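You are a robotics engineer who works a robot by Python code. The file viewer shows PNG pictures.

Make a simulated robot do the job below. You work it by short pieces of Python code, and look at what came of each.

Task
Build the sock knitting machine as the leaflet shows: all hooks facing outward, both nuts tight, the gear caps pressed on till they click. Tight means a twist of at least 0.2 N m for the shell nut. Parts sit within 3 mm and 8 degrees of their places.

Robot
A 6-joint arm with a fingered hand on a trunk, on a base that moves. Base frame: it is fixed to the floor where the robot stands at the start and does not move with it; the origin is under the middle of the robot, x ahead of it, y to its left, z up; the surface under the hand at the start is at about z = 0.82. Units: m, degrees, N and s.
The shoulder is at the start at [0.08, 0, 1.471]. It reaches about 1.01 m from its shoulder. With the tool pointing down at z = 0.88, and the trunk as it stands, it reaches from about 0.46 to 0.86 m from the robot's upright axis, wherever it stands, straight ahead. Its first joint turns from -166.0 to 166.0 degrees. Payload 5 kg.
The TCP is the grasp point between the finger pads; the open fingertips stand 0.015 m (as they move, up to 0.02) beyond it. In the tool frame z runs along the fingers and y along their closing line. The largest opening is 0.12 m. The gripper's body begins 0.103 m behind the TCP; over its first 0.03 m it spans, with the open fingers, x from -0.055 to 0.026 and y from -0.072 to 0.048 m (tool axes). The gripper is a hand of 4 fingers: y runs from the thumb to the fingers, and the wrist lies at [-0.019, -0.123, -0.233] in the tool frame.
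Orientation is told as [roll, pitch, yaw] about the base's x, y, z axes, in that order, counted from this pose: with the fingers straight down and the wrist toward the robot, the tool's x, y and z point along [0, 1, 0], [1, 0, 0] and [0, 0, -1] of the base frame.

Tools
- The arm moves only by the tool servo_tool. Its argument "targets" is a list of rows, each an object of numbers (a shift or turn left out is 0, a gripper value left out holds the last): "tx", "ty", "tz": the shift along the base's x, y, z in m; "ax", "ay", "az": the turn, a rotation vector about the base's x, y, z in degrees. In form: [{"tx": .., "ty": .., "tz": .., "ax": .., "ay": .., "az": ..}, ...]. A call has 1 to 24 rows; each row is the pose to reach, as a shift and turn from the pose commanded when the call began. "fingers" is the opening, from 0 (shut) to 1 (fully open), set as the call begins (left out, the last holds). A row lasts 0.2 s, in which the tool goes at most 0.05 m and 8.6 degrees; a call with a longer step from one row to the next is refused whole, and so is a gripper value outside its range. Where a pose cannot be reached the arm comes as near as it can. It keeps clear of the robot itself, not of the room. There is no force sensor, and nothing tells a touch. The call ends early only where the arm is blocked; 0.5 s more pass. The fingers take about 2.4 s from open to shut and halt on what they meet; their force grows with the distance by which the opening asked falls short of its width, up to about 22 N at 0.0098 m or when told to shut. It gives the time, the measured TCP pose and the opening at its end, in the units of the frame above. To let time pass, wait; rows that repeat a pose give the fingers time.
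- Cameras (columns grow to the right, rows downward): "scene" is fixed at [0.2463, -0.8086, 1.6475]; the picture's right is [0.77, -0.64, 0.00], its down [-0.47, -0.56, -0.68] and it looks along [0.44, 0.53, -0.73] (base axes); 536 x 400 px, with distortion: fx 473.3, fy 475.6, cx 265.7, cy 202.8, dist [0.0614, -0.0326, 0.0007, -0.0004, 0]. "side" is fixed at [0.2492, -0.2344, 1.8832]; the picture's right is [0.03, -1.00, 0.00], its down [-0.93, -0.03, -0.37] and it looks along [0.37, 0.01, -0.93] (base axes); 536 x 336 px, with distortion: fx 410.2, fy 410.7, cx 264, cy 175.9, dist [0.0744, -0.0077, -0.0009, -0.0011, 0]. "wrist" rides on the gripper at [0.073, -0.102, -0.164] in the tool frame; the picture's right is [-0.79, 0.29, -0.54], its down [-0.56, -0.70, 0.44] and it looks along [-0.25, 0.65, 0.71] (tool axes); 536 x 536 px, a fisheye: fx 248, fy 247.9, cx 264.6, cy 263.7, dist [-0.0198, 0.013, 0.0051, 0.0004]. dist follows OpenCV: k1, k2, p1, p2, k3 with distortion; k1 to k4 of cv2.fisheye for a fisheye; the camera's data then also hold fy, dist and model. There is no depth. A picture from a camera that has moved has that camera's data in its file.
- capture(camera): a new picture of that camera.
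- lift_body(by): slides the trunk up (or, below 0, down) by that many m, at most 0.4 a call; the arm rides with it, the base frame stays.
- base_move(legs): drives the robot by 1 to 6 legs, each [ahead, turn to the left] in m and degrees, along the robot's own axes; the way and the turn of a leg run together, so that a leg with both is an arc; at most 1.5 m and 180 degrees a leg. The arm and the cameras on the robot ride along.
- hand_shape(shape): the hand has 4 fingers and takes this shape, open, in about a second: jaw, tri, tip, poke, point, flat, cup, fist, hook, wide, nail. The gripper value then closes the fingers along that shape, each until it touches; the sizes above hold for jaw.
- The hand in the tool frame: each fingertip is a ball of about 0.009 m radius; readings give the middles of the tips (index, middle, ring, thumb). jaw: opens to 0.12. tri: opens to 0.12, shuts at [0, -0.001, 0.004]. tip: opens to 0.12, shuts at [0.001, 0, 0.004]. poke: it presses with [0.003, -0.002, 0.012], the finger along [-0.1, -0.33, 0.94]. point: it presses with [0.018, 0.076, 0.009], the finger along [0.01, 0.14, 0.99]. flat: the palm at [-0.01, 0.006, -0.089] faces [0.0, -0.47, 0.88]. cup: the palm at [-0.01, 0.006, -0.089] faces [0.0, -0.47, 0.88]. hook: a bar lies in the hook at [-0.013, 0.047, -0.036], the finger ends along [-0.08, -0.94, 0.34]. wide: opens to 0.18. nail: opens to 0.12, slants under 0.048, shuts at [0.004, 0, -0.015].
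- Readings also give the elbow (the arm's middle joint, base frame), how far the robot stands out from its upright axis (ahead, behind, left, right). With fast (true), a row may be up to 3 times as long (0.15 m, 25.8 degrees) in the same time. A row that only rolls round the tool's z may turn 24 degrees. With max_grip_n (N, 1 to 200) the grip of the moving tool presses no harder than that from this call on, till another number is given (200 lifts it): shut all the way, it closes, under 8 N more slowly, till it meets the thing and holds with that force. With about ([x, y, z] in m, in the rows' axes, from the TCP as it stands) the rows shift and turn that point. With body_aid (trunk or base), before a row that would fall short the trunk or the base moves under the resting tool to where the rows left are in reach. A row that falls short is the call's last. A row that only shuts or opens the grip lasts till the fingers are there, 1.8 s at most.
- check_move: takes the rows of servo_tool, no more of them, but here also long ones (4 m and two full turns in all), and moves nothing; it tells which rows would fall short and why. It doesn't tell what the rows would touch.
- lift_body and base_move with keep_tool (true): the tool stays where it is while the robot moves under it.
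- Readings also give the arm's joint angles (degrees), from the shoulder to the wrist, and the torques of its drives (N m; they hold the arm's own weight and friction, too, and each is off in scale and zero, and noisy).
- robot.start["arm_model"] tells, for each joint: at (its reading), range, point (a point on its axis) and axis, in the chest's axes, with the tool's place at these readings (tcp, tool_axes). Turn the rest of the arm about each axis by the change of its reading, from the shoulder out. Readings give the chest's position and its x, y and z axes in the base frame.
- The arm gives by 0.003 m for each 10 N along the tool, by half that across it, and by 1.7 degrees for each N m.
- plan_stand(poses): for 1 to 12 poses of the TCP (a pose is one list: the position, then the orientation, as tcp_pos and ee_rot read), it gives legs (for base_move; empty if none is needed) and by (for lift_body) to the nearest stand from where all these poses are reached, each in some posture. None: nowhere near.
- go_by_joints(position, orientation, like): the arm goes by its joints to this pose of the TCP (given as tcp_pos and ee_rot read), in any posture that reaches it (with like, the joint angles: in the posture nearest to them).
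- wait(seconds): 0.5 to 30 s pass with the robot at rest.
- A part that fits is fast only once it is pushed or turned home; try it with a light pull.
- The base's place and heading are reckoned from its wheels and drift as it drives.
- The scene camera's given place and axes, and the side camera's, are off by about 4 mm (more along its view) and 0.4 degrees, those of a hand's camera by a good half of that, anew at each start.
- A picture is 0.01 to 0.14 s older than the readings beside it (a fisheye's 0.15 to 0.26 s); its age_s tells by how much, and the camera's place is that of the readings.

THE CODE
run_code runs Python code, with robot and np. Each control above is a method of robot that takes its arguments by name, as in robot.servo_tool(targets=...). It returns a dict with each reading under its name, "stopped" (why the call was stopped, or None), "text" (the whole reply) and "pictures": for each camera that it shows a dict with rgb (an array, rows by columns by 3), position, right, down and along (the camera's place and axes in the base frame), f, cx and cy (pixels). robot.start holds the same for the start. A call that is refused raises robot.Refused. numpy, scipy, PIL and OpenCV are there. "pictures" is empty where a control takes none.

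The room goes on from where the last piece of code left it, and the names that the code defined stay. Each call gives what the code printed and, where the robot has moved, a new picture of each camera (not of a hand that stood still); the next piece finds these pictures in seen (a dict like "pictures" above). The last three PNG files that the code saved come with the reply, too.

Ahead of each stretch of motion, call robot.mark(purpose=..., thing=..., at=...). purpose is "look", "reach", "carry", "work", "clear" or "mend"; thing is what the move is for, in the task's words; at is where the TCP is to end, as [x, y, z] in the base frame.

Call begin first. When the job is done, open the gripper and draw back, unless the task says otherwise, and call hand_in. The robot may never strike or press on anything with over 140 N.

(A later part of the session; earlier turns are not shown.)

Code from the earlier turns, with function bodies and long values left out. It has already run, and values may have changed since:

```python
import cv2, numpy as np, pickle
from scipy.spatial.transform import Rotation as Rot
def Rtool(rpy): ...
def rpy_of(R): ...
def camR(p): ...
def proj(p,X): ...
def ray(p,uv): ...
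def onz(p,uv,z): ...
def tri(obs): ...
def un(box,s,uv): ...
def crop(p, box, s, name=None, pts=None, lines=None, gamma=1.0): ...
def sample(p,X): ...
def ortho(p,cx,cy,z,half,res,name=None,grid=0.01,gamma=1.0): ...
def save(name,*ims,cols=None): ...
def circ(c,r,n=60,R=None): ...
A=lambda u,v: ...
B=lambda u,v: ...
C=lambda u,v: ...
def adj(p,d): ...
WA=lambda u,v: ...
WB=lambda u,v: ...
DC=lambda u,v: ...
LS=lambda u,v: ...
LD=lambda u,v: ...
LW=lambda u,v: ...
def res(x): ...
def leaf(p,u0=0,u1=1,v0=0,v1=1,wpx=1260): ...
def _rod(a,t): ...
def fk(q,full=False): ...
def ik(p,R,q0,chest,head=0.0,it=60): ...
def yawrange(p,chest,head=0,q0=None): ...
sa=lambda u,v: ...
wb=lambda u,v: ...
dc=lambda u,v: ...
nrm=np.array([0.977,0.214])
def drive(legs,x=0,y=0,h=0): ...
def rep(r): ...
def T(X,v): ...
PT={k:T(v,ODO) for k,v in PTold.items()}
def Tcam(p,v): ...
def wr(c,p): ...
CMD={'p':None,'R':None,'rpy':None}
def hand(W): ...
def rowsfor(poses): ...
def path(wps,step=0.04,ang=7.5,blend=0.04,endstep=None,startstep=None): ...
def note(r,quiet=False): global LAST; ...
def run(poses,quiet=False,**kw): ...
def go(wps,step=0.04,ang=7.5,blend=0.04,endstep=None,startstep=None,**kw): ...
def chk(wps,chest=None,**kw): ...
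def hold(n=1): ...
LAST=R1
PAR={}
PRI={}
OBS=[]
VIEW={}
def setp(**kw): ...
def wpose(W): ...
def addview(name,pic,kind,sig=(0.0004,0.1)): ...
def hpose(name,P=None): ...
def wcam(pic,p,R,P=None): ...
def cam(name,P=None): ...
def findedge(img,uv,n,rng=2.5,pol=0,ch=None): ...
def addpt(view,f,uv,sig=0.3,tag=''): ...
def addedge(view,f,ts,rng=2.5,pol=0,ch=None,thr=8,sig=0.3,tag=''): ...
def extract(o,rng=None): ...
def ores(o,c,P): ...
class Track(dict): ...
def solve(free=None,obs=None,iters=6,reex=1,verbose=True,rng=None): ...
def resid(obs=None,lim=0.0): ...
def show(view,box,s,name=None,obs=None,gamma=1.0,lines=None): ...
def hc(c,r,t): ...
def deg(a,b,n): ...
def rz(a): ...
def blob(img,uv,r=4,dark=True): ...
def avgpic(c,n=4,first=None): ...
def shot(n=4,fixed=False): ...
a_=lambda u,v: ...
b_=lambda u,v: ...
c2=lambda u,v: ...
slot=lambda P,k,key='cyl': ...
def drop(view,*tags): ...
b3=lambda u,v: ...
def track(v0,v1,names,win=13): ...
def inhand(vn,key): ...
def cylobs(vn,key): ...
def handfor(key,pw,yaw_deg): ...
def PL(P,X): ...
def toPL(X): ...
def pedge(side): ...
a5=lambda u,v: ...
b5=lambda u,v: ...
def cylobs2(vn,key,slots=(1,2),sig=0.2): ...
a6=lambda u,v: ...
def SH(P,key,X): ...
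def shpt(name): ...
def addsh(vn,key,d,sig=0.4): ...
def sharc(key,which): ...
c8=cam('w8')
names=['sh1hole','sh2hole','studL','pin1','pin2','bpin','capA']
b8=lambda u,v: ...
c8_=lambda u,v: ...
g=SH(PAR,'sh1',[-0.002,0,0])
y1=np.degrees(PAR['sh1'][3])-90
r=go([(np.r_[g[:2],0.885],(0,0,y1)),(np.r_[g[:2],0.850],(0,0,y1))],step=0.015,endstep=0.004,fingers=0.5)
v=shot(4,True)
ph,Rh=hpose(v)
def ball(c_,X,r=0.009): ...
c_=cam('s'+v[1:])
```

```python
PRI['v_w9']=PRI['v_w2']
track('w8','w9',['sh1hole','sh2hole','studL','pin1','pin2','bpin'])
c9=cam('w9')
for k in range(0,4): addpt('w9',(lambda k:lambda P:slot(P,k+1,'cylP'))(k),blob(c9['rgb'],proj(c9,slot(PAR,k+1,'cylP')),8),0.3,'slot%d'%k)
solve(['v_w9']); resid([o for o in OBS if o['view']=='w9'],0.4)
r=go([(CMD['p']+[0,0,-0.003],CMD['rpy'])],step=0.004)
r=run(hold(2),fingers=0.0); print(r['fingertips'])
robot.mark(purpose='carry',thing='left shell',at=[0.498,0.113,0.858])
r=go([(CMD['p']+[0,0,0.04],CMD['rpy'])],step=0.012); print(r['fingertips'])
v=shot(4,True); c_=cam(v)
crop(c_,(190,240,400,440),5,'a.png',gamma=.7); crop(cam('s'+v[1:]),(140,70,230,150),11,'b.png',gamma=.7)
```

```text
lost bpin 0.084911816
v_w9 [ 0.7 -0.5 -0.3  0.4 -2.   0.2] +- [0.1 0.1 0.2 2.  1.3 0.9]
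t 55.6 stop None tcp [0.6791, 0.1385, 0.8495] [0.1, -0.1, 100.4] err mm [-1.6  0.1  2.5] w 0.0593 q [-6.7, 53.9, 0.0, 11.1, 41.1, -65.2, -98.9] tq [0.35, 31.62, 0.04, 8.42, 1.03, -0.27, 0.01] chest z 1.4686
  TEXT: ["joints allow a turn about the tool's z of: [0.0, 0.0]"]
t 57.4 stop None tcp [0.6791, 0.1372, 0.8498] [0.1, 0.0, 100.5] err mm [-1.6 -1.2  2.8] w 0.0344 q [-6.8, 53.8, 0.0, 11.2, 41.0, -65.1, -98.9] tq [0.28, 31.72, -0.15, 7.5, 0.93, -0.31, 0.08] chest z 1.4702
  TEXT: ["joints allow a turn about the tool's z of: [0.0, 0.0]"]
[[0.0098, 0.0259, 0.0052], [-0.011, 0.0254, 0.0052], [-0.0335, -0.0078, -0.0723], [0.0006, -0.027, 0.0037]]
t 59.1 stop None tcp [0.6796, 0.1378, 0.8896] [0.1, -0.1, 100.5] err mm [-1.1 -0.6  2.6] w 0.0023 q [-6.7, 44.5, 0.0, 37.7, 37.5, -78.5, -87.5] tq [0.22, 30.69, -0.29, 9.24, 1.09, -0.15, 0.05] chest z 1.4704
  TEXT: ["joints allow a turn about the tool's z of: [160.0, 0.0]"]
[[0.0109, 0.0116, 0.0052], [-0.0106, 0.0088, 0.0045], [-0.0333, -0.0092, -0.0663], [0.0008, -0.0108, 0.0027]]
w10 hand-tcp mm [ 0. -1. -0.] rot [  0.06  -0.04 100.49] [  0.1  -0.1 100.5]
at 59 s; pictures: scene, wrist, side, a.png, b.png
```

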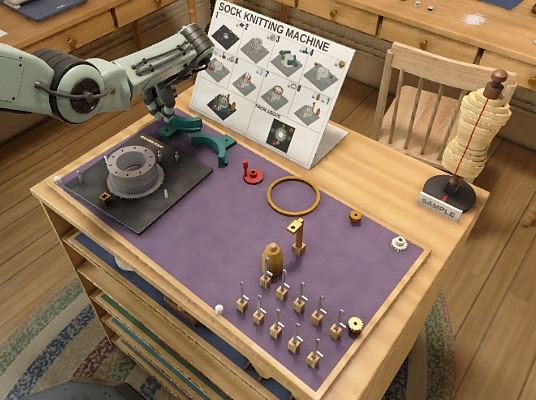

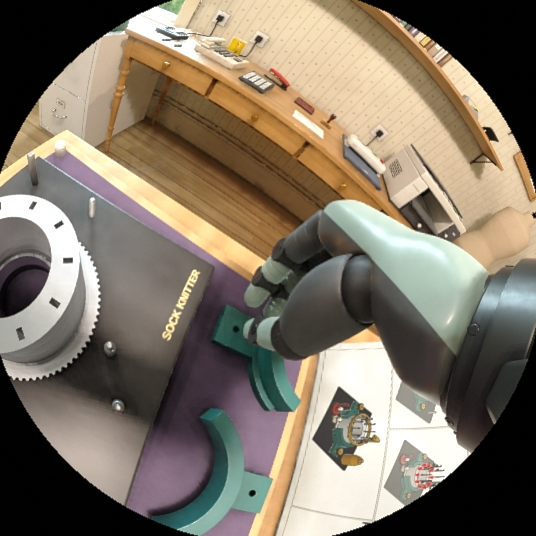

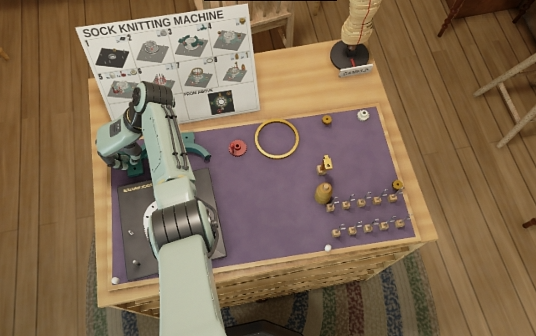

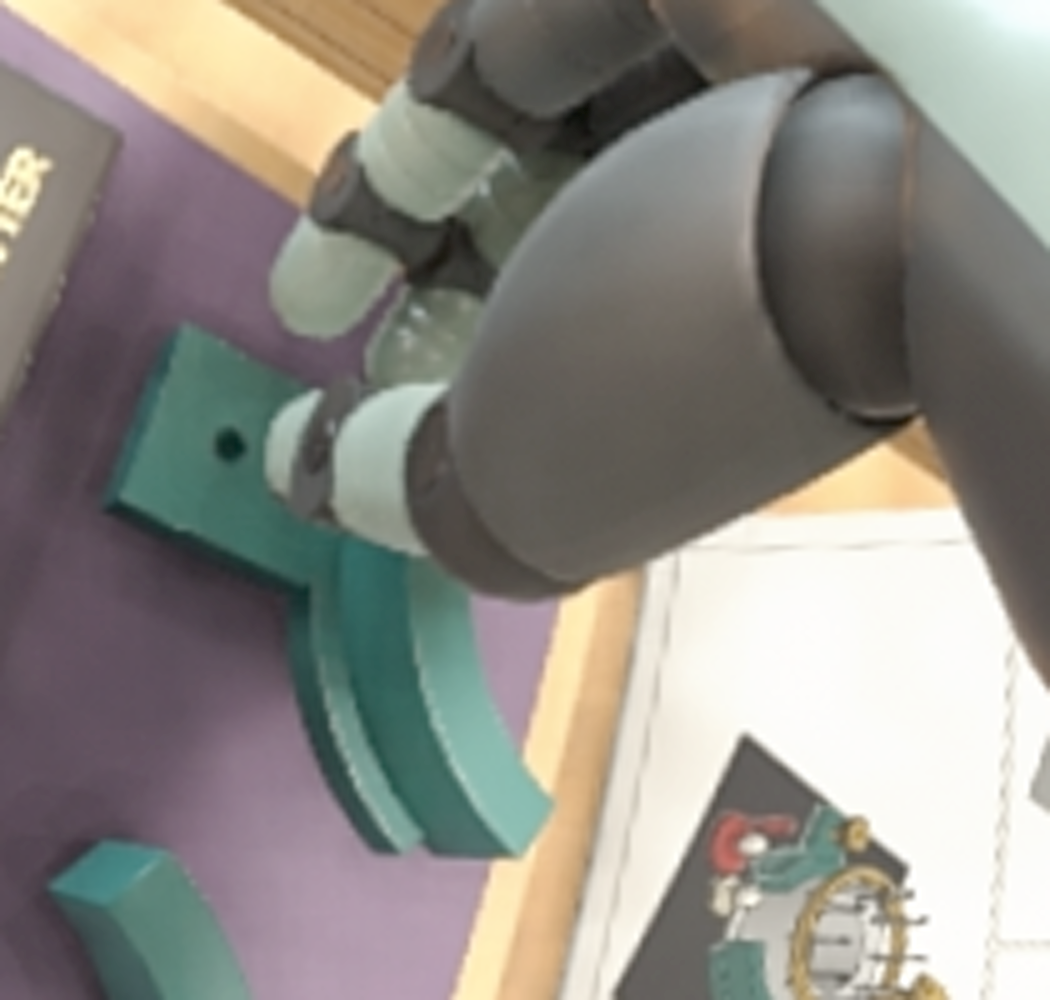

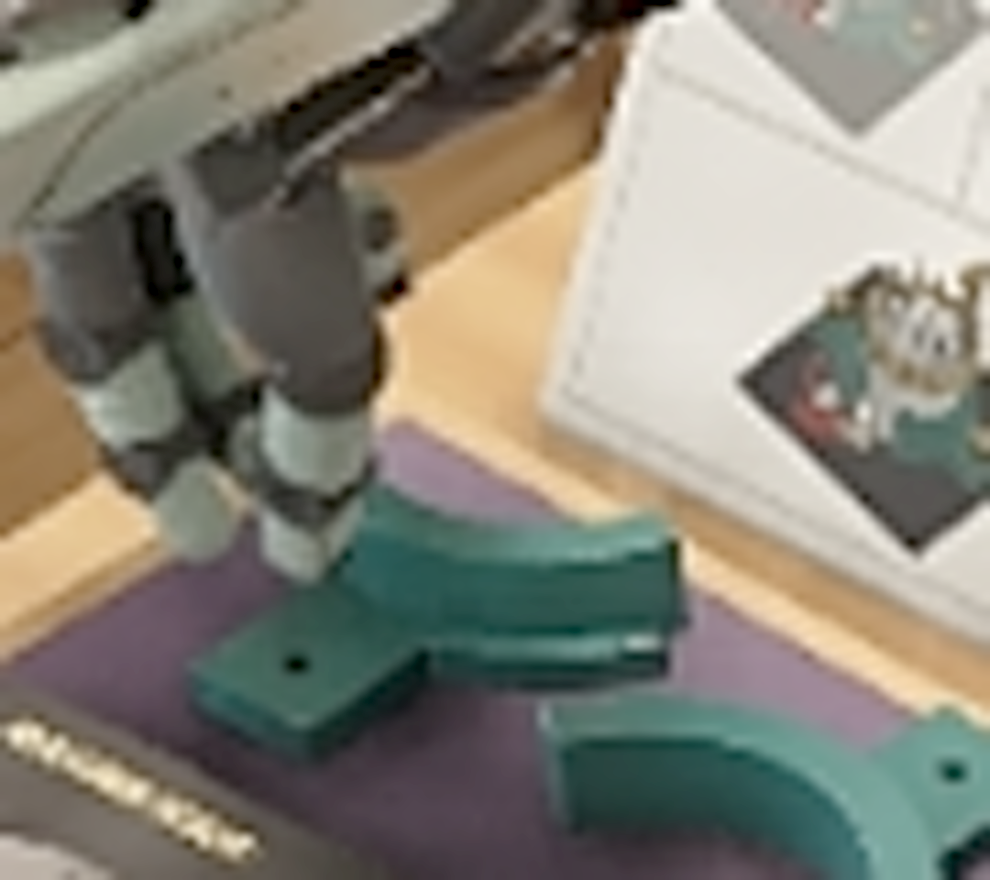

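```python
PRI['v_w10']=PRI['v_w2']
track('w9','w10',['sh2hole','studL','pin1','pin2'])
c10=cam('w10')
for k in range(1,6): addpt('w10',(lambda k:lambda P:slot(P,k,'cylP'))(k),blob(c10['rgb'],proj(c10,slot(PAR,k,'cylP')),7),0.3,'slot%d'%k)
solve(['v_w10']); resid([o for o in OBS if o['view']=='w10'],0.4)
a10=lambda u,v:un((190,240),5,(u,v)); setp(sh1b=PAR['sh1']); PRI['sh1b']=(PAR['sh1'].copy(),np.array([.05,.05,.0003,.5,.003,.003]))
addsh('w10','sh1b',dict(hole=blob(c10['rgb'],a10(230,443),5.5),tR=a10(184,324),tL=a10(121,499),bL=a10(105,511),oL=a10(516,857),iL=a10(554,804)))
solve(['sh1b']); print(PAR['sh1']*1e3); resid([o for o in OBS if o['view']=='w10'],0.3)
gL=PAR['studL']; gR=PAR['studR']; g2=SH(PAR,'sh2',[-0.004,0,0]); g1=SH(PAR,'sh1b',[-0.004,0,0])
for h in (1.37,1.34,1.31,1.28):
    print(h); ch=np.r_[LAST['chest position'][:2],h]
    chk([(np.r_[g1[:2],0.845],(0,0,100)),(np.r_[g1[:2],0.93],(0,0,100)),(np.r_[gL[:2],0.93],(0,0,15)),(np.r_[gL[:2],0.86],(0,0,15))],chest=ch)
    chk([(np.r_[g2[:2],0.93],(0,0,97)),(np.r_[g2[:2],0.845],(0,0,97))],chest=ch)
    chk([(np.r_[g2[:2],0.93],(0,0,97)),(np.r_[gR[:2],0.93],(0,0,15)),(np.r_[gR[:2],0.86],(0,0,15))],chest=ch)
```

```text
v_w10 [ 0.4 -0.8 -0.8  1.7 -0.8 -0. ] +- [0.1 0.1 0.3 2.6 1.7 1. ]
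  w10 slot5 2 rms 6.40 med -4.65 [-0.3 -9.1]
sh1b [ 677.8  135.1  844.4 3387.6    0.3    0.1] +- [0.2 0.2 0.3 4.3 3.  3. ]
[ 678.7798  137.9895  844.547  3326.7617    1.0543    0.7642]
  w10 slot5 2 rms 6.40 med -4.65 [-0.3 -9.1]
  w10 sh1btR 2 rms 0.37 med 0.25 [ 0.5 -0. ]
  w10 sh1bbL 2 rms 0.61 med -0.60 [-0.7 -0.5]
  w10 sh1boL 2 rms 0.65 med 0.63 [0.5 0.8]
1.37
rows 17 max ik err 0.0 qmin [-31.   2.   0.  56. -17. -97. -78.] qmax [ -7.  42.   0. 122.  37. -85.  25.] max dq 10.8
rows 8 max ik err 0.0502 qmin [  -5.   43.    0.   13.   37.  -96. -100.] qmax [  6.  62.   0.  57.  38. -78. -77.] max dq 15.0
rows 18 max ik err 0.0 qmin [ -5.  -4.   0.  48.   2. -98. -84.] qmax [  8.  50.   0. 128.  37. -82.  -2.] max dq 13.5
1.34
rows 17 max ik err 0.0 qmin [ -31.    4.    0.   60.  -17. -101.  -75.] qmax [ -7.  43.   0. 125.  37. -90.  24.] max dq 10.2
rows 8 max ik err 0.0 qmin [ -5.  44.   0.  27.  37. -99. -94.] qmax [  6.  57.   0.  61.  38. -85. -75.] max dq 7.8
rows 18 max ik err 0.0 qmin [  -5.   -2.    0.   52.    2. -102.  -81.] qmax [  8.  51.   0. 131.  38. -88.  -2.] max dq 12.8
1.31
rows 17 max ik err 0.0 qmin [ -31.    6.    0.   64.  -17. -105.  -73.] qmax [ -7.  44.   0. 127.  37. -95.  22.] max dq 9.8
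rows 8 max ik err 0.0 qmin [  -5.   45.    0.   36.   37. -103.  -90.] qmax [  6.  55.   0.  64.  38. -91. -72.] max dq 6.5
rows 18 max ik err 0.0 qmin [  -5.    0.    0.   55.    2. -106.  -78.] qmax [  8.  52.   0. 133.  38. -93.  -2.] max dq 12.3
1.28
rows 17 max ik err 0.0 qmin [ -31.    9.    0.   67.  -18. -110.  -70.] qmax [  -7.   46.    0.  129.   38. -100.   21.] max dq 9.4
rows 8 max ik err 0.0 qmin [  -5.   46.    0.   42.   37. -106.  -86.] qmax [  6.  56.   0.  67.  39. -96. -70.] max dq 6.1
rows 18 max ik err 0.0 qmin [  -5.    3.    0.   58.    2. -111.  -76.] qmax [  8.  53.   0. 136.  39. -99.  -2.] max dq 11.9
at 59 s; pictures: none, as the robot has not moved
```

```python
drop('w10','slot5')
g1=SH(PAR,'sh1b',[-0.004,0,0]); y1=np.degrees(PAR['sh1b'][3])-90
robot.mark(purpose='mend',thing='left shell',at=[g1[0],g1[1],0.845])
r=note(robot.lift_body(by=-0.15,keep_tool=True))
e=rpy_of(Rtool([0,0,y1])@Rot.from_euler('x',-1.0,degrees=True).as_matrix())
print(e, (Rtool(e)@np.array([[0,0.029,0.005],[0,-0.029,0.0035]]).T).T)
ps=path([(np.r_[g1[:2],0.875],e),(np.r_[g1[:2],0.848],e)],step=0.008,endstep=0.004)
r=run(ps,fingers=0.45); print(len(ps),r['fingertips'])
v=shot(4,True)
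r=go([(np.r_[g1[:2],0.843],e)],step=0.003); print(r['fingertips'])
v=shot(4,True)
```

```text
t 62.0 stop None tcp [0.6793, 0.1379, 0.89] [0.1, -0.1, 100.5] err mm [-1.4 -0.5  3. ] w 0.0 q [-6.7, 43.6, 0.0, 64.5, 37.2, -99.2, -71.8] tq [0.29, 31.02, -0.2, 9.21, 1.05, 0.37, 0.03] chest z 1.3205
[  0.      -1.     104.0942] [[-0.0071  0.0282 -0.0045]
 [ 0.007  -0.0281 -0.004 ]]
t 63.9 stop None tcp [0.6819, 0.1351, 0.8515] [-0.2, -1.1, 103.8] err mm [ 0.2 -1.   3.5] w 0.0518 q [-6.2, 43.7, 0.0, 57.6, 38.1, -95.5, -79.1] tq [0.36, 30.42, -0.27, 9.45, 1.09, 0.16, 0.05] chest z 1.3205
  TEXT: ["joints allow a turn about the tool's z of: [190.0, -30.0]"]
7 [[0.0122, 0.0359, 0.0049], [-0.011, 0.036, 0.0051], [-0.0335, -0.0079, -0.0666], [-0.0004, -0.0369, 0.0034]]
w11 hand-tcp mm [-1.2  0.1 -0.1] rot [ -0.33  -0.93 103.66] [ -0.2  -1.1 103.8]
t 65.2 stop None tcp [0.6816, 0.136, 0.8481] [-0.3, -0.7, 103.6] err mm [-0.1 -0.1  5.1] w 0.053 q [-6.3, 43.7, 0.0, 57.0, 37.8, -95.0, -79.4] tq [0.17, 28.4, -0.04, 8.49, 0.78, 0.2, 0.03] chest z 1.3205
  TEXT: ["joints allow a turn about the tool's z of: [190.0, -20.0]"]
[[0.0122, 0.0359, 0.0049], [-0.011, 0.036, 0.0051], [-0.0335, -0.0079, -0.0666], [-0.0004, -0.0369, 0.0034]]
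w12 hand-tcp mm [-0.4 -1.7 -0.8] rot [ -0.27  -0.73 103.72] [ -0.3  -0.7 103.6]
at 65 s; pictures: scene, wrist, side
```

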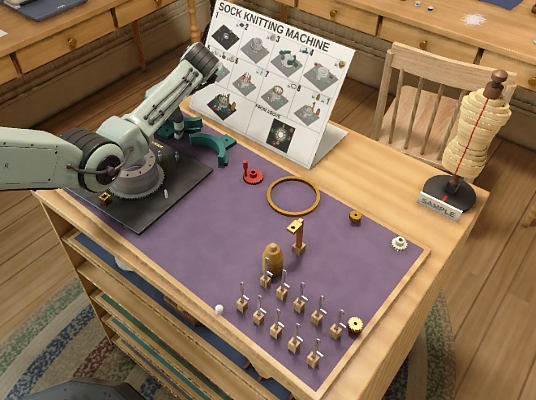

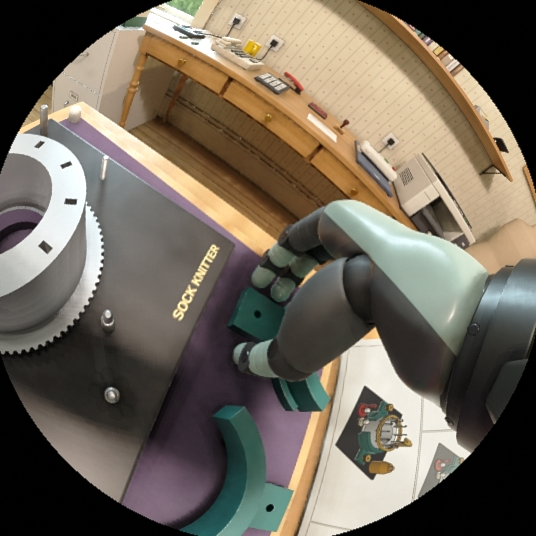

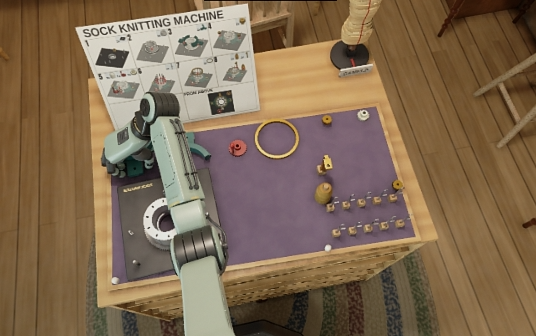

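```python
r=run([(CMD['p']+[0,0,-0.001],CMD['rpy'])]*1+[(CMD['p']+[0,0,-0.001],CMD['rpy'])]*6,fingers=0.0,max_grip_n=16); print(r['fingertips'])
v=shot(4,True); c_=cam(v); ph,Rh=hpose(v)
save('a.png',crop(cam('w12'),(210,240,320,390),5,gamma=.7),crop(c_,(210,240,320,390),5,gamma=.7))
```

```text
t 66.8 stop None tcp [0.6802, 0.133, 0.8486] [-0.1, -0.5, 104.2] err mm [-1.5 -3.1  6.6] w 0.0389 q [-6.3, 44.1, 0.0, 56.4, 37.6, -95.4, -79.8] tq [-3.74, 25.73, -0.28, 7.36, 1.4, 0.45, 0.0] chest z 1.3217
  TEXT: ["joints allow a turn about the tool's z of: [190.0, -20.0]"]
[[0.0112, 0.0302, 0.0048], [-0.0111, 0.0301, 0.0051], [-0.0335, -0.0079, -0.0666], [0.0, -0.0323, 0.0047]]
w13 hand-tcp mm [ 0.9  0.8 -0.7] rot [ -0.16  -0.48 104.19] [ -0.1  -0.5 104.2]
at 68 s; pictures: scene, wrist, side, a.png
```

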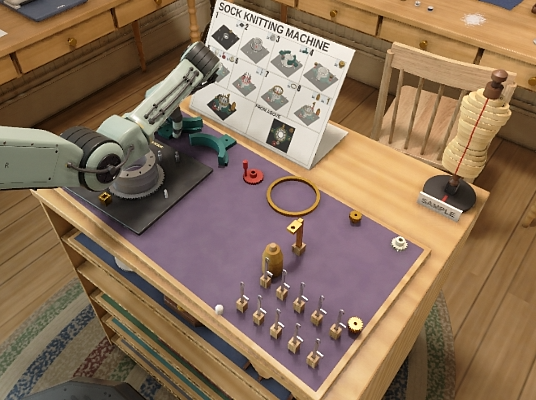

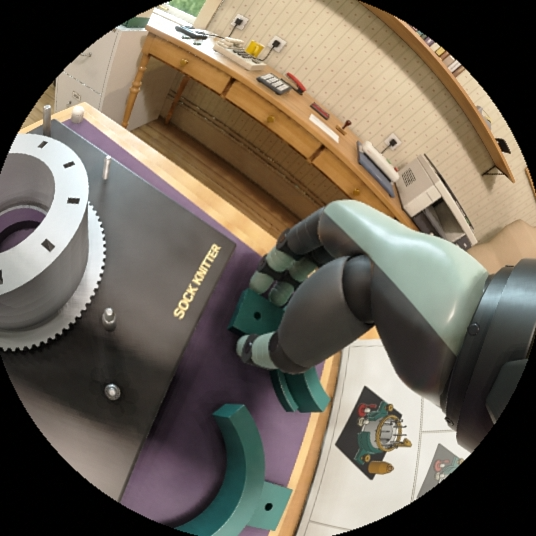

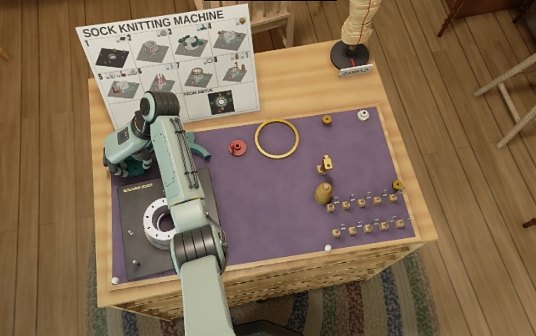

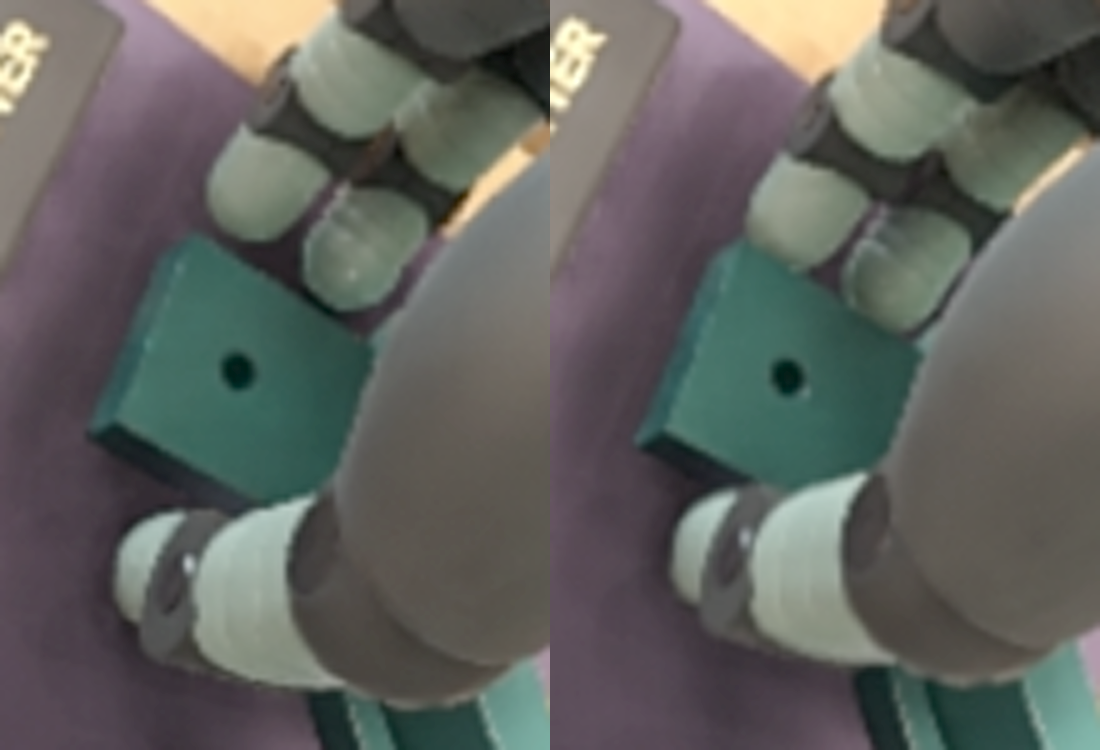

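```python
r=run([(CMD['p']+[0,0,0.0015],CMD['rpy'])]*1+[(CMD['p']+[0,0,0.0028],CMD['rpy'])]*4); print(r['fingertips'])
robot.mark(purpose='carry',thing='left shell',at=[0.498,0.113,0.858])
r=go([(CMD['p']+[0,0,0.012],CMD['rpy'])],step=0.005); print(r['fingertips'])
v=shot(4,True); c_=cam(v)
crop(c_,(190,240,400,440),5,'a.png',gamma=.7); crop(cam('s'+v[1:]),(140,70,230,150),11,'b.png',gamma=.7)
```

```text
t 69.0 stop None tcp [0.6813, 0.1353, 0.8482] [0.0, -0.8, 104.2] err mm [-0.4 -0.8  3.4] w 0.0336 q [-6.2, 44.1, 0.0, 56.3, 37.9, -95.4, -79.9] tq [-2.59, 29.4, -0.06, 8.59, 1.43, 0.38, 0.05] chest z 1.3217
  TEXT: ["joints allow a turn about the tool's z of: [190.0, -30.0]"]
[[0.011, 0.0273, 0.0053], [-0.0118, 0.0273, 0.0039], [-0.0322, -0.006, -0.076], [-0.0003, -0.0268, 0.0042]]
t 70.8 stop None tcp [0.6803, 0.1363, 0.8597] [0.0, -1.5, 104.0] err mm [-1.4  0.2  2.9] w 0.0338 q [-6.1, 44.0, 0.0, 58.2, 38.5, -96.6, -78.7] tq [0.36, 30.58, -0.43, 10.02, 1.22, -0.17, 0.08] chest z 1.3214
  TEXT: ["joints allow a turn about the tool's z of: [190.0, -30.0]"]
[[0.0109, 0.0281, 0.0046], [-0.0118, 0.0273, 0.0039], [-0.0325, -0.0048, -0.0783], [-0.0004, -0.025, 0.0042]]
w14 hand-tcp mm [-1.3 -1.4 -1.4] rot [ -0.01  -1.15 104.14] [  0.   -1.5 104. ]
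at 71 s; pictures: scene, wrist, side, a.png, b.png
```

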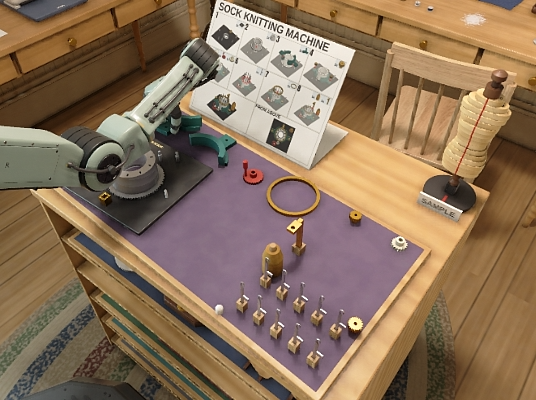

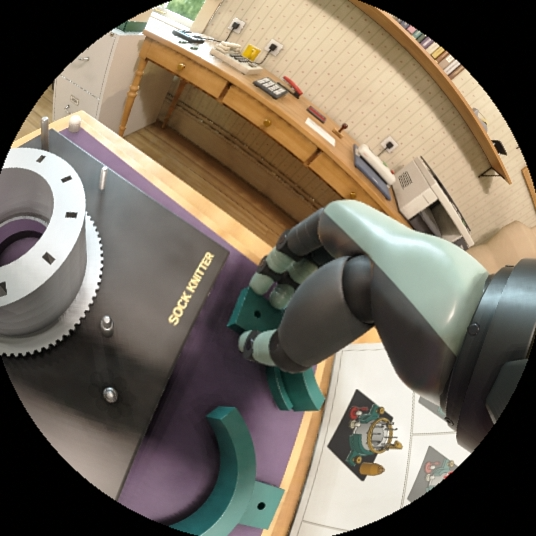

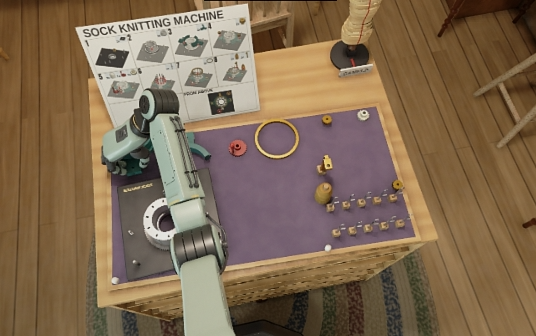

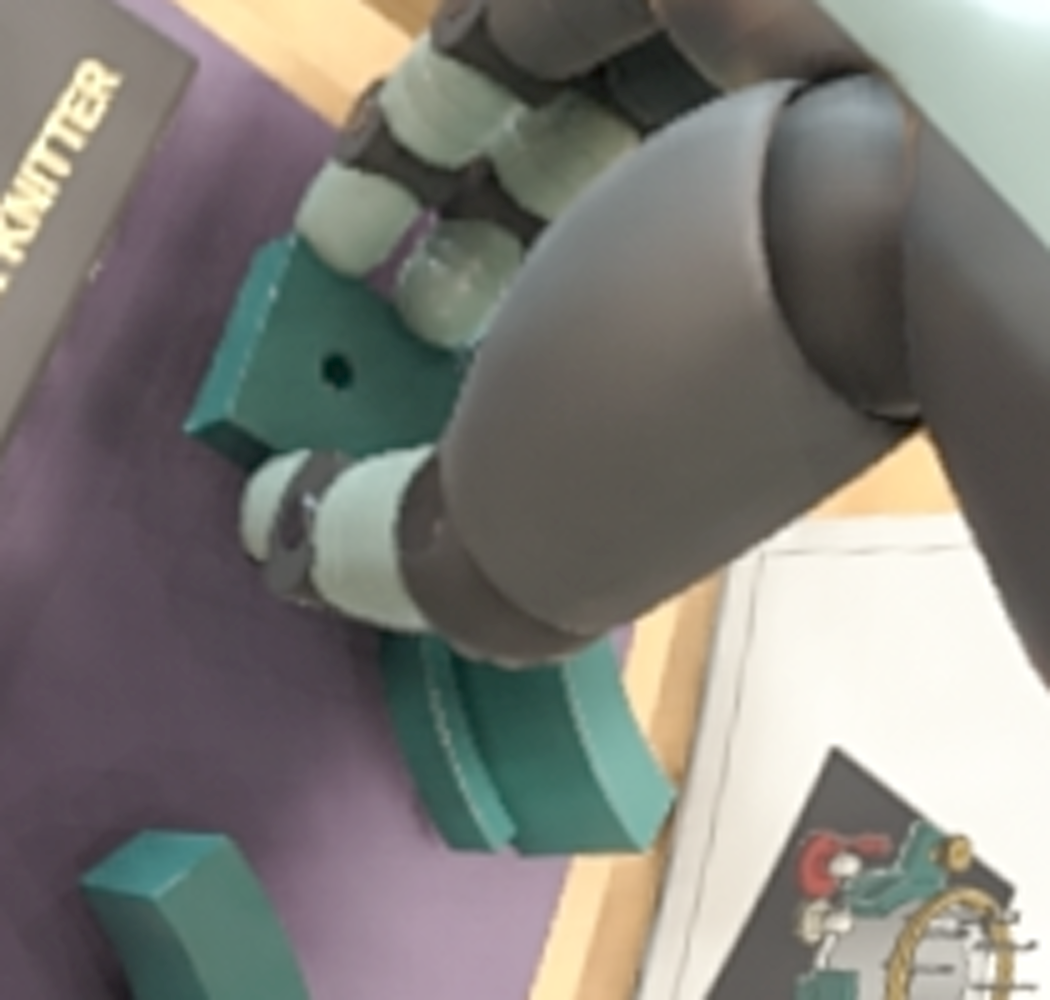

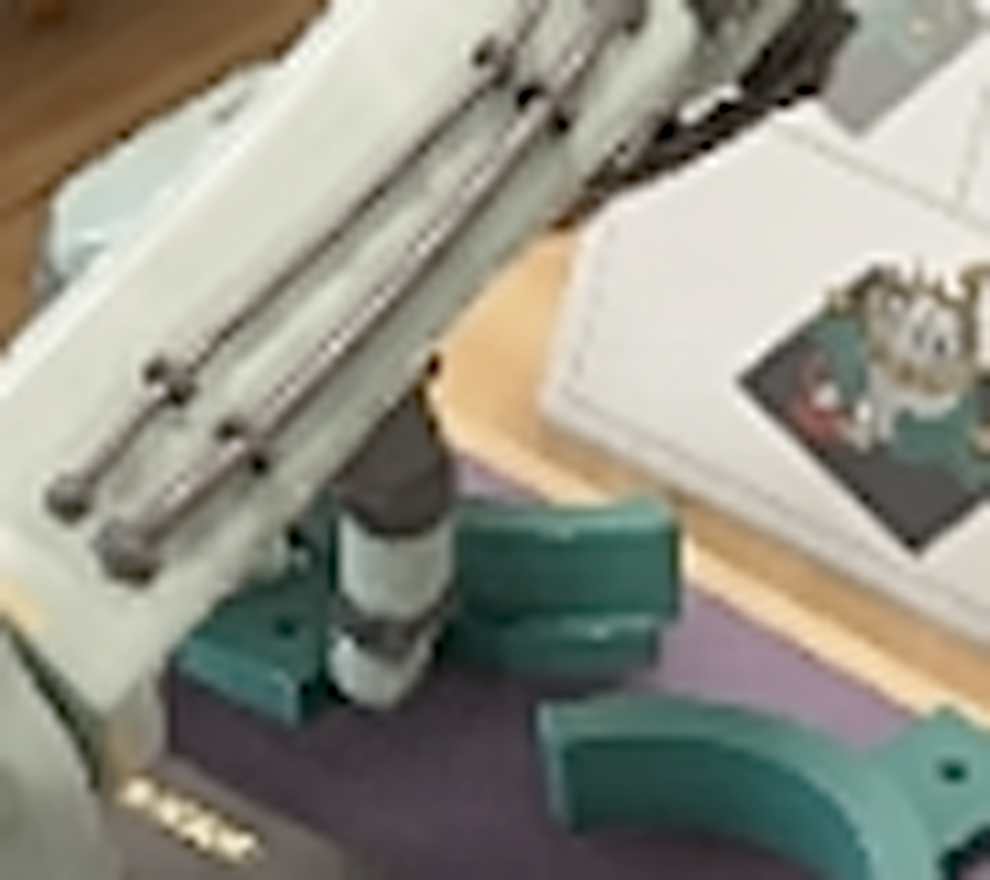

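```python
v='w14'; PRI['v_'+v]=PRI['v_w2']; c_=cam(v)
track('w10',v,['sh2hole','studL','pin1','pin2'])
for k in range(2,5): addpt(v,(lambda k:lambda P:slot(P,k,'cylP'))(k),blob(c_['rgb'],proj(c_,slot(PAR,k,'cylP')),8),0.3,'slot%d'%k)
solve(['v_'+v]); resid([o for o in OBS if o['view']==v],0.4); c_=cam(v)
setp(sh1c=PAR['sh1b']+[0,0,0.01,0,0,-0.25])
addsh(v,'sh1c',dict(hole=blob(c_['rgb'],a10(336,370),5.5),tL=a10(228,417),bL=a10(185,430),oL=a10(644,853),iL=a10(675,799),bR=a10(259,251)))
solve(['sh1c']); resid([o for o in OBS if o['view']==v],0.3)
ph,Rh=hpose(v); v_=PAR['sh1c']; Rs=rz(v_[3])@Rot.from_rotvec([v_[4],v_[5],0]).as_matrix()
tips=np.array(VIEW[v]['pic']['tips']); print(((ph+tips@Rh.T-v_[:3])@Rs)*1e3)
show(v,(200,240,340,420),6,'a.png',gamma=.7,lines=[ball(c_,ph+Rh@t) for t in tips])
```

```text
v_w14 [ 1.  -0.4 -0.7 -1.3 -2.9  1.4] +- [0.1 0.1 0.3 2.6 1.6 1. ]
sh1c [ 677.   135.6  855.3 3394.4   70.6 -167. ] +- [ 0.3  0.6  0.9  7.8 14.1 15.3]
  w14 pin2 2 rms 0.33 med -0.22 [ 0.  -0.5]
  w14 sh1chole 2 rms 0.65 med 0.06 [-0.6  0.7]
  w14 sh1cbL 2 rms 0.65 med 0.50 [0.9 0.1]
  w14 sh1coL 2 rms 0.75 med 0.60 [0.2 1. ]
  w14 sh1ciL 2 rms 0.46 med -0.39 [-0.1 -0.6]
[[  6.7784 -27.2266   0.1535]
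 [-15.4817 -26.095    4.5838]
 [-22.1492  13.6206  85.787 ]
 [ -4.4854  25.8193  -2.4393]]
at 71 s; pictures: a.png
```

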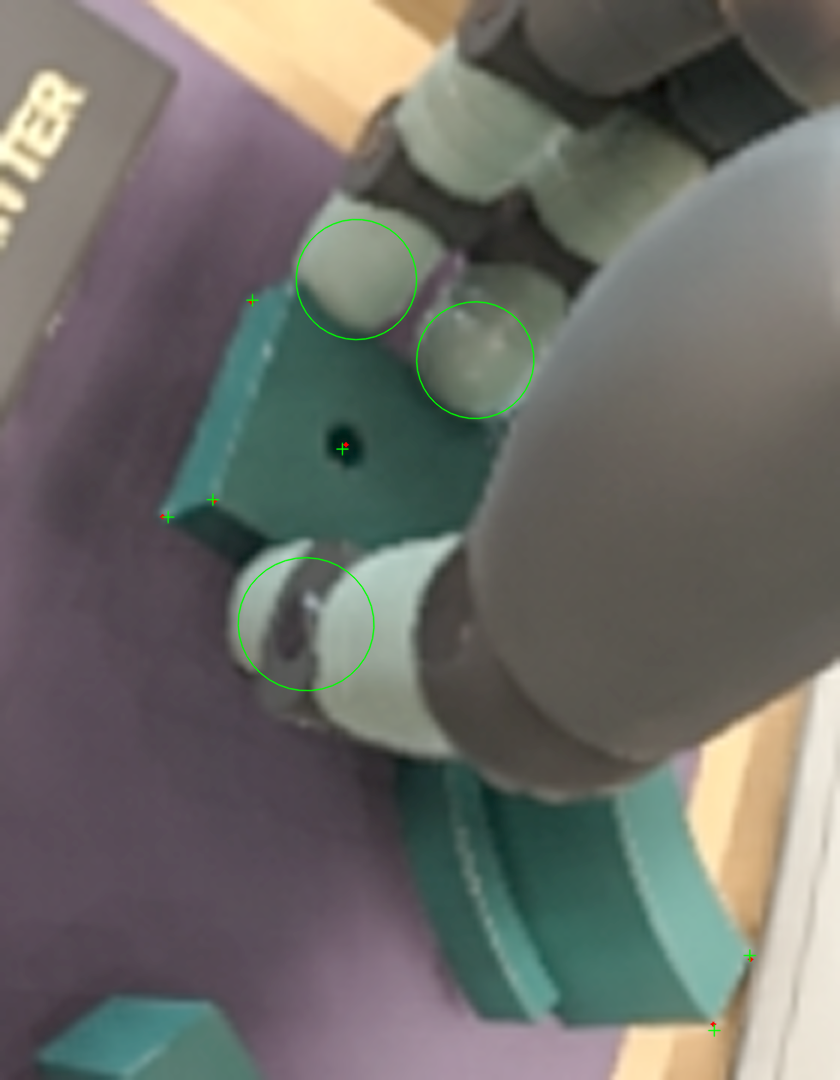

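```python
robot.mark(purpose='mend',thing='left shell',at=[0.735,0.15,0.865])
CMD['p']=CMD['p']+[-0.0005,-0.0005,0.0025]
r=go([(np.r_[CMD['p'][:2],0.8495],CMD['rpy'])],step=0.005)
r=run(hold(2),fingers=0.47,max_grip_n=200)
def shellgrip(ps,yaw_deg,beta=12.5,roll=12.0,pitch=1.0,hz=0.0275):
    # ps: arc centre on the bottom plane; returns TCP pose with thumb on one end corner, ring finger on the other
    Rs=rz(np.radians(yaw_deg))
    R=Rtool([0,0,yaw_deg-90+beta])@Rot.from_euler('yx',[roll,-pitch],degrees=True).as_matrix()
    T=ps+Rs@[0.0278,0.073,hz]
    return T-R@[0,-0.0705,0.0], R
ps=SH(PAR,'sh1b',[-PAR['shd'][0],0,-0.0097]); yw=np.degrees(PAR['sh1b'][3])
for roll in (12,-12):
    p,R=shellgrip(ps,yw,roll=roll); T_=np.array([[0.008,0.055,0.004],[-0.014,0.068,0.003],[-0.036,0.0705,-0.003],[0,-0.0705,0.0]])
    print(roll,rpy_of(R),p); print(((p+T_@R.T-ps)@rz(np.radians(yw))*1e3).round(1))
```

```text
t 72.0 stop None tcp [0.6803, 0.1344, 0.8555] [-0.2, -1.1, 104.0] err mm [-0.9 -1.2  6. ] w 0.0301 q [-6.2, 44.1, 0.0, 57.4, 38.2, -95.9, -79.1] tq [0.07, 22.55, 0.04, 4.97, -0.04, 0.24, -0.23] chest z 1.3211
  TEXT: ["joints allow a turn about the tool's z of: [190.0, -20.0]"]
t 73.3 stop None tcp [0.6806, 0.1351, 0.8477] [0.2, -1.1, 104.2] err mm [-0.6 -0.5 -1.8] w 0.0567 q [-6.2, 44.0, 0.0, 56.6, 38.1, -95.5, -79.6] tq [0.31, 30.95, -0.13, 9.29, 1.09, 0.13, 0.06] chest z 1.3213
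  TEXT: ["joints allow a turn about the tool's z of: [190.0, -20.0]"]
12 [ 12.      -1.     116.5942] [0.7327 0.1446 0.8634]
[[ 63.4 -47.7  27.4]
 [ 45.  -65.1  24.1]
 [ 23.3 -72.5  25.4]
 [ 27.8  73.   27.5]]
-12 [-12.      -1.     116.5942] [0.7327 0.1446 0.8634]
[[ 61.8 -48.1  24.1]
 [ 43.8 -65.3  29.9]
 [ 24.5 -71.9  40.4]
 [ 27.8  73.   27.5]]
at 73 s; pictures: scene, wrist, side
```

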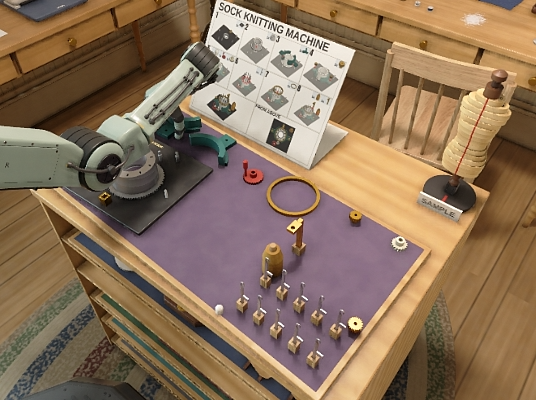

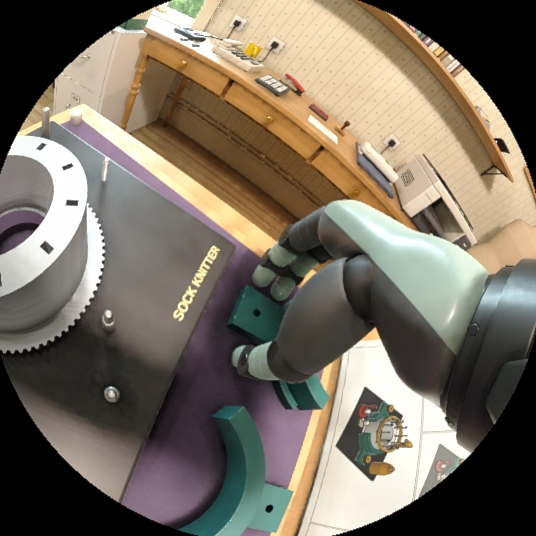

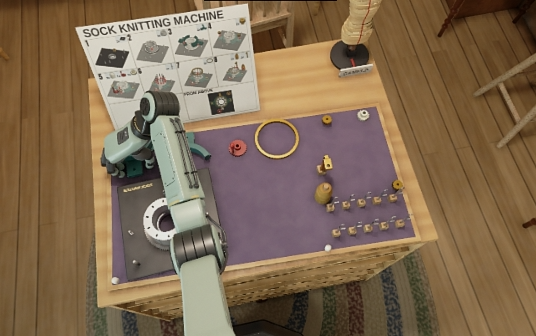

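```python
def reg(v,src,names,slots=(),r=8,sig=(0.001,0.2)):
    PRI['v_'+v]=(np.zeros(6),np.array([sig[0]]*3+[np.radians(sig[1])]*3))
    if names: track(src,v,names)
    c_=cam(v)
    for k in slots: addpt(v,(lambda k:lambda P:slot(P,k,'cylP'))(k),blob(c_['rgb'],proj(c_,slot(PAR,k,'cylP')),r),0.3,'slot%d'%k)
    solve(['v_'+v]); resid([o for o in OBS if o['view']==v],0.45)
    p,R=hpose(v); print('fit-cmd',((p-CMD['p'])*1e3).round(1),(rpy_of(R)-CMD['rpy']).round(2))
def shtrack(v0,k0,v1,k1,names,win=10):
    # template-match shell corners between two views
    for nm in names:
        setp(tmp=SH(PAR,k0,shpt(nm)(PAR))); n0=len(OBS); o=track(v0,v1,['tmp'],win); del OBS[n0:]
        if 'tmp' in o: addsh(v1,k1,{nm:o['tmp']},0.3)
v=shot(4); reg(v,'w14',['sh2hole','studL','pin1','pin2'],range(2,5))
setp(sh1d=PAR['sh1b']); PRI['sh1d']=PRI['sh1b']
shtrack('w10','sh1b',v,'sh1d',['hole','tR','tL','iL','oL']); solve(['sh1d']); print(PAR['sh1b']*1e3); resid([o for o in OBS if o['view']==v],0.3)
ps=SH(PAR,'sh1d',[-PAR['shd'][0],0,-0.0097]); yw=np.degrees(PAR['sh1d'][3]); p,R=shellgrip(ps,yw); e=rpy_of(R); print(p,e)
CMD['p']=CMD['p']+[-0.0003,-0.0003,-0.001]
wps=[(np.r_[CMD['p'][:2],0.895],CMD['rpy']),(np.r_[p[:2],0.905],e)]
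chk(wps+[(p,e)],blend=0.015)
print(robot.check_move(targets=rowsfor(wps+[(p,e)]))['text'])
```

```text
w15 hand-tcp mm [-0.3 -1.3  0.9] rot [  0.14  -0.9  104.14] [  0.2  -1.1 104.2]
v_w15 [ 0.3 -0.3  0.6  2.  -2.1 -0.9] +- [0.1 0.1 0.3 2.6 1.5 1. ]
fit-cmd [-0.4 -1.1 -1. ] [ 0.03 -0.08  0.03]
sh1d [ 675.4  135.8  844.3 3397.6   -0.1   -0.7] +- [0.2 0.2 0.2 3.7 2.9 2.9]
[ 677.8244  135.1162  844.3706 3387.5834    0.2508    0.0757]
  w15 sh1dtR 2 rms 0.51 med 0.34 [ 0.7 -0. ]
  w15 sh1dtL 2 rms 0.49 med -0.41 [-0.7 -0.2]
  w15 sh1diL 2 rms 0.63 med 0.61 [0.8 0.4]
[0.7302 0.1458 0.8633] [ 12.      -1.     117.1669]
rows 7 max ik err 0.0658 qmin [  -7.   44.    0.    9.   34. -100.  -97.] qmax [ -6.  71.   0.  61.  39. -92. -76.] max dq 34.4
would fall short: row 2, 3 (row 2: the arm is stretched; short by 0.021 m and 7.0 degrees; no clear posture reaches the last pose from here; it does with the base 0.2 m ahead and 0.0 to the left and the trunk moved by 0.15; it does with the tool turned by [14.0, -27.0, -1.0] degrees about the base axes; with body_aid the robot looks for a place from which the rows are in reach)
fingertips at the last pose, as now bent (base frame): [[0.703, 0.173, 0.862], [0.722, 0.183, 0.857], [0.775, 0.158, 0.921], [0.747, 0.11, 0.859]]
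at 73 s; pictures: scene, wrist, side
```

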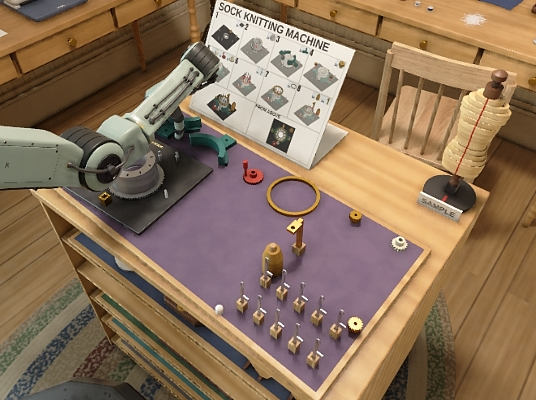

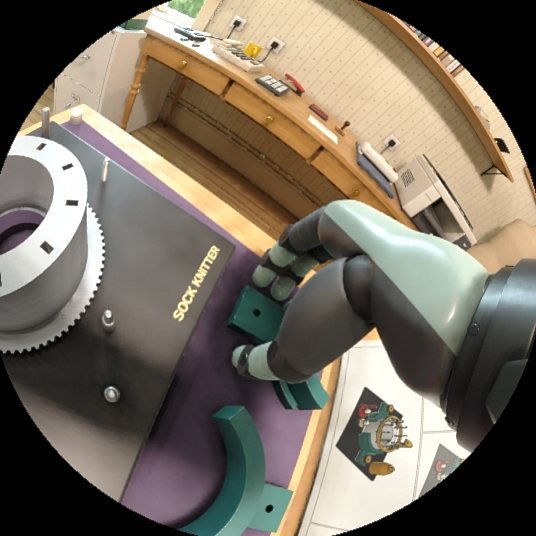

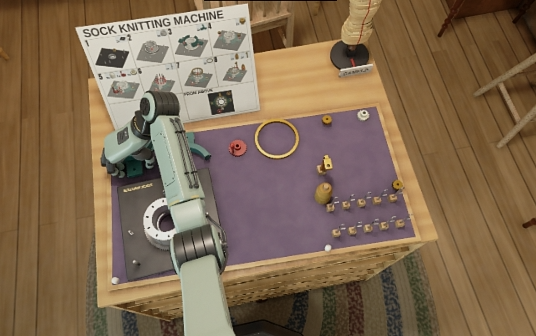

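```python
p,R=shellgrip(ps,yw,roll=1.0,pitch=0.0,hz=0.028); e=rpy_of(R); print(p,e)
T_=np.array([[0.008,0.055,0.004],[-0.014,0.068,0.003],[-0.036,0.0705,-0.003],[0,-0.0705,0.0]]); print(((p+T_@R.T-ps)@rz(np.radians(yw))*1e3).round(1))
def elbowcheck(wps,chest=None,**kw):
    ps_=path(wps,**kw); q=np.array(LAST['joint angles']); ch=np.array(LAST['chest position'] if chest is None else chest); hd=np.arctan2(LAST['chest axes'][0][1],LAST['chest axes'][0][0]); out=[]
    for p_,e_ in ps_:
        q,er=ik(p_,Rtool(e_),q,ch,np.degrees(hd)); pts=fk(q,True)[2]; out.append(rz(hd)@pts[2]+ch)
    out=np.array(out); d=out[:,:2]@nrm-0.359+0.003
    i=np.argmin(np.hypot(np.clip(-d,0,None),np.clip(out[:,2]-0.92,0,None))); print('elbow closest',out[i],'beyond edge',d[i].round(3))
ch=np.r_[LAST['chest position'][:2],1.21]
wps=[(np.r_[CMD['p'][:2],0.895],CMD['rpy']),(np.r_[p[:2],0.905],e)]
ok=chk(wps+[(p,e)],chest=ch,blend=0.015); elbowcheck(wps+[(p,e)],chest=ch,blend=0.015)
# the later places of both shells
pc=np.r_[PAR['plate'][:2],0.845]; ypl=np.degrees(PAR['plate'][3])
for nm,yy,hs in (('L',ypl+90,(1.33,1.38,1.45)),('R',ypl-90,(1.45,1.5,1.555))):
    p2,R2=shellgrip(pc,yy,roll=1.0,pitch=0,hz=0.028); e2=rpy_of(R2); print(nm,p2,e2)
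    for h in hs:
        chk([(np.r_[0.6,0.0,0.93],(0,0,0)),(p2+[0,0,0.045],e2),(p2,e2)],chest=np.r_[ch[:2],h])
```

```text
[0.7302 0.1458 0.8626] [  1.       0.     117.1669]
[[ 62.8 -47.8  24.1]
 [ 44.2 -65.2  24.8]
 [ 23.1 -72.5  30.4]
 [ 27.8  73.   28. ]]
rows 6 max ik err 0.0 qmin [  -7.   49.    0.   28.   37. -111.  -92.] qmax [  -6.   68.    0.   69.   41. -101.  -67.] max dq 20.3
elbow closest [ 0.4287 -0.0871  0.9728] beyond edge 0.044
L [0.5075 0.0599 0.873 ] [ 1.     0.    27.673]
rows 20 max ik err 0.0 qmin [ -18.    2.    0.   60.  -13. -101.  -77.] qmax [ -5.  42.   0. 129.  38. -91.  15.] max dq 7.7
rows 20 max ik err 0.0 qmin [-18.  -1.   0.  51. -13. -93. -82.] qmax [ -5.  42.   0. 125.  38. -82.  17.] max dq 8.5
rows 20 max ik err 0.0 qmin [-18.  -4.   0.  32. -13. -81. -91.] qmax [ -5.  45.   0. 116.  39. -70.  19.] max dq 12.2
R [ 0.538  -0.0211  0.873 ] [   1.       0.    -152.327]
rows 37 max ik err 0.1589 qmin [ -24.    6.    0.   33.  -40. -115.  -91.] qmax [ -5.  45.   0. 110.  39. -73. 172.] max dq 12.4
rows 37 max ik err 0.0969 qmin [ -24.    4.    0.   23.  -38. -115.  -96.] qmax [ -5.  46.   0. 103.  41. -65. 172.] max dq 19.1
rows 37 max ik err 1.3765 qmin [ -24.  -13.    0.    2.  -51. -115. -172.] qmax [  7. 124.   0. 102. 146. -36. 172.] max dq 212.7
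at 73 s; pictures: none, as the robot has not moved
```

```python
wps=[(np.r_[CMD['p'][:2],0.895],CMD['rpy']),(np.r_[p[:2],0.905],(0.5,0,109))]
if chk(wps,blend=0.015):
    r=go(wps,blend=0.015,step=0.025,fingers=0.8)
    r=note(robot.lift_body(by=-0.11,keep_tool=True))
    r=note(robot.hand_shape(shape='wide'))
    r=go([(np.r_[p[:2],0.89],e),(np.r_[p[:2],0.868],e)],step=0.01,ang=4,blend=0.005,fingers=0.8); print(r['fingertips'])
    v=shot(4,True)
```

```text
rows 5 max ik err 0.0 qmin [ -6.  44.   0.  33.  37. -99. -88.] qmax [ -6.  61.   0.  61.  38. -93. -76.] max dq 11.0
t 75.0 stop None tcp [0.7294, 0.1462, 0.9063] [0.6, -0.3, 108.9] err mm [-0.8  0.4  1.3] w 0.0971 q [-6.1, 60.4, 0.0, 33.3, 37.4, -93.6, -87.5] tq [-0.18, 34.77, -0.23, 10.02, 1.07, -0.06, 0.04] chest z 1.3213
  TEXT: ["joints allow a turn about the tool's z of: [180.0, 0.0]"]
t 77.1 stop None tcp [0.7299, 0.1467, 0.9068] [0.5, -0.3, 109.0] err mm [-0.3  0.9  1.8] w 0.0971 q [-6.1, 63.2, 0.0, 45.8, 39.0, -105.5, -77.9] tq [0.34, 34.7, -0.38, 8.97, 0.99, 0.18, 0.04] chest z 1.2128
t 78.0 stop None tcp [0.7309, 0.1462, 0.9048] [0.6, -0.3, 109.0] err mm [ 0.7  0.4 -0.2] w 0.179 q [-6.1, 63.1, 0.0, 45.7, 39.0, -105.4, -78.0] tq [0.88, 35.02, 0.03, 9.84, 1.18, 0.16, 0.03] chest z 1.2129
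t 79.9 stop None tcp [0.7294, 0.1457, 0.8687] [1.3, -0.2, 117.0] err mm [-0.8 -0.1  0.7] w 0.1456 q [-6.5, 68.0, 0.0, 29.2, 37.4, -101.4, -91.1] tq [0.41, 35.63, -0.38, 9.52, 1.16, -0.25, 0.12] chest z 1.2129
  TEXT: ["joints allow a turn about the tool's z of: [190.0, 0.0]"]
[[0.0081, 0.0798, -0.0027], [-0.0144, 0.0796, -0.0031], [-0.0354, 0.082, -0.0068], [0.0002, -0.0804, -0.0042]]
w16 hand-tcp mm [-1.  -1.2 -1.1] rot [  1.29  -0.15 117.02] [  1.3  -0.2 117. ]
at 80 s; pictures: scene, wrist, side
```

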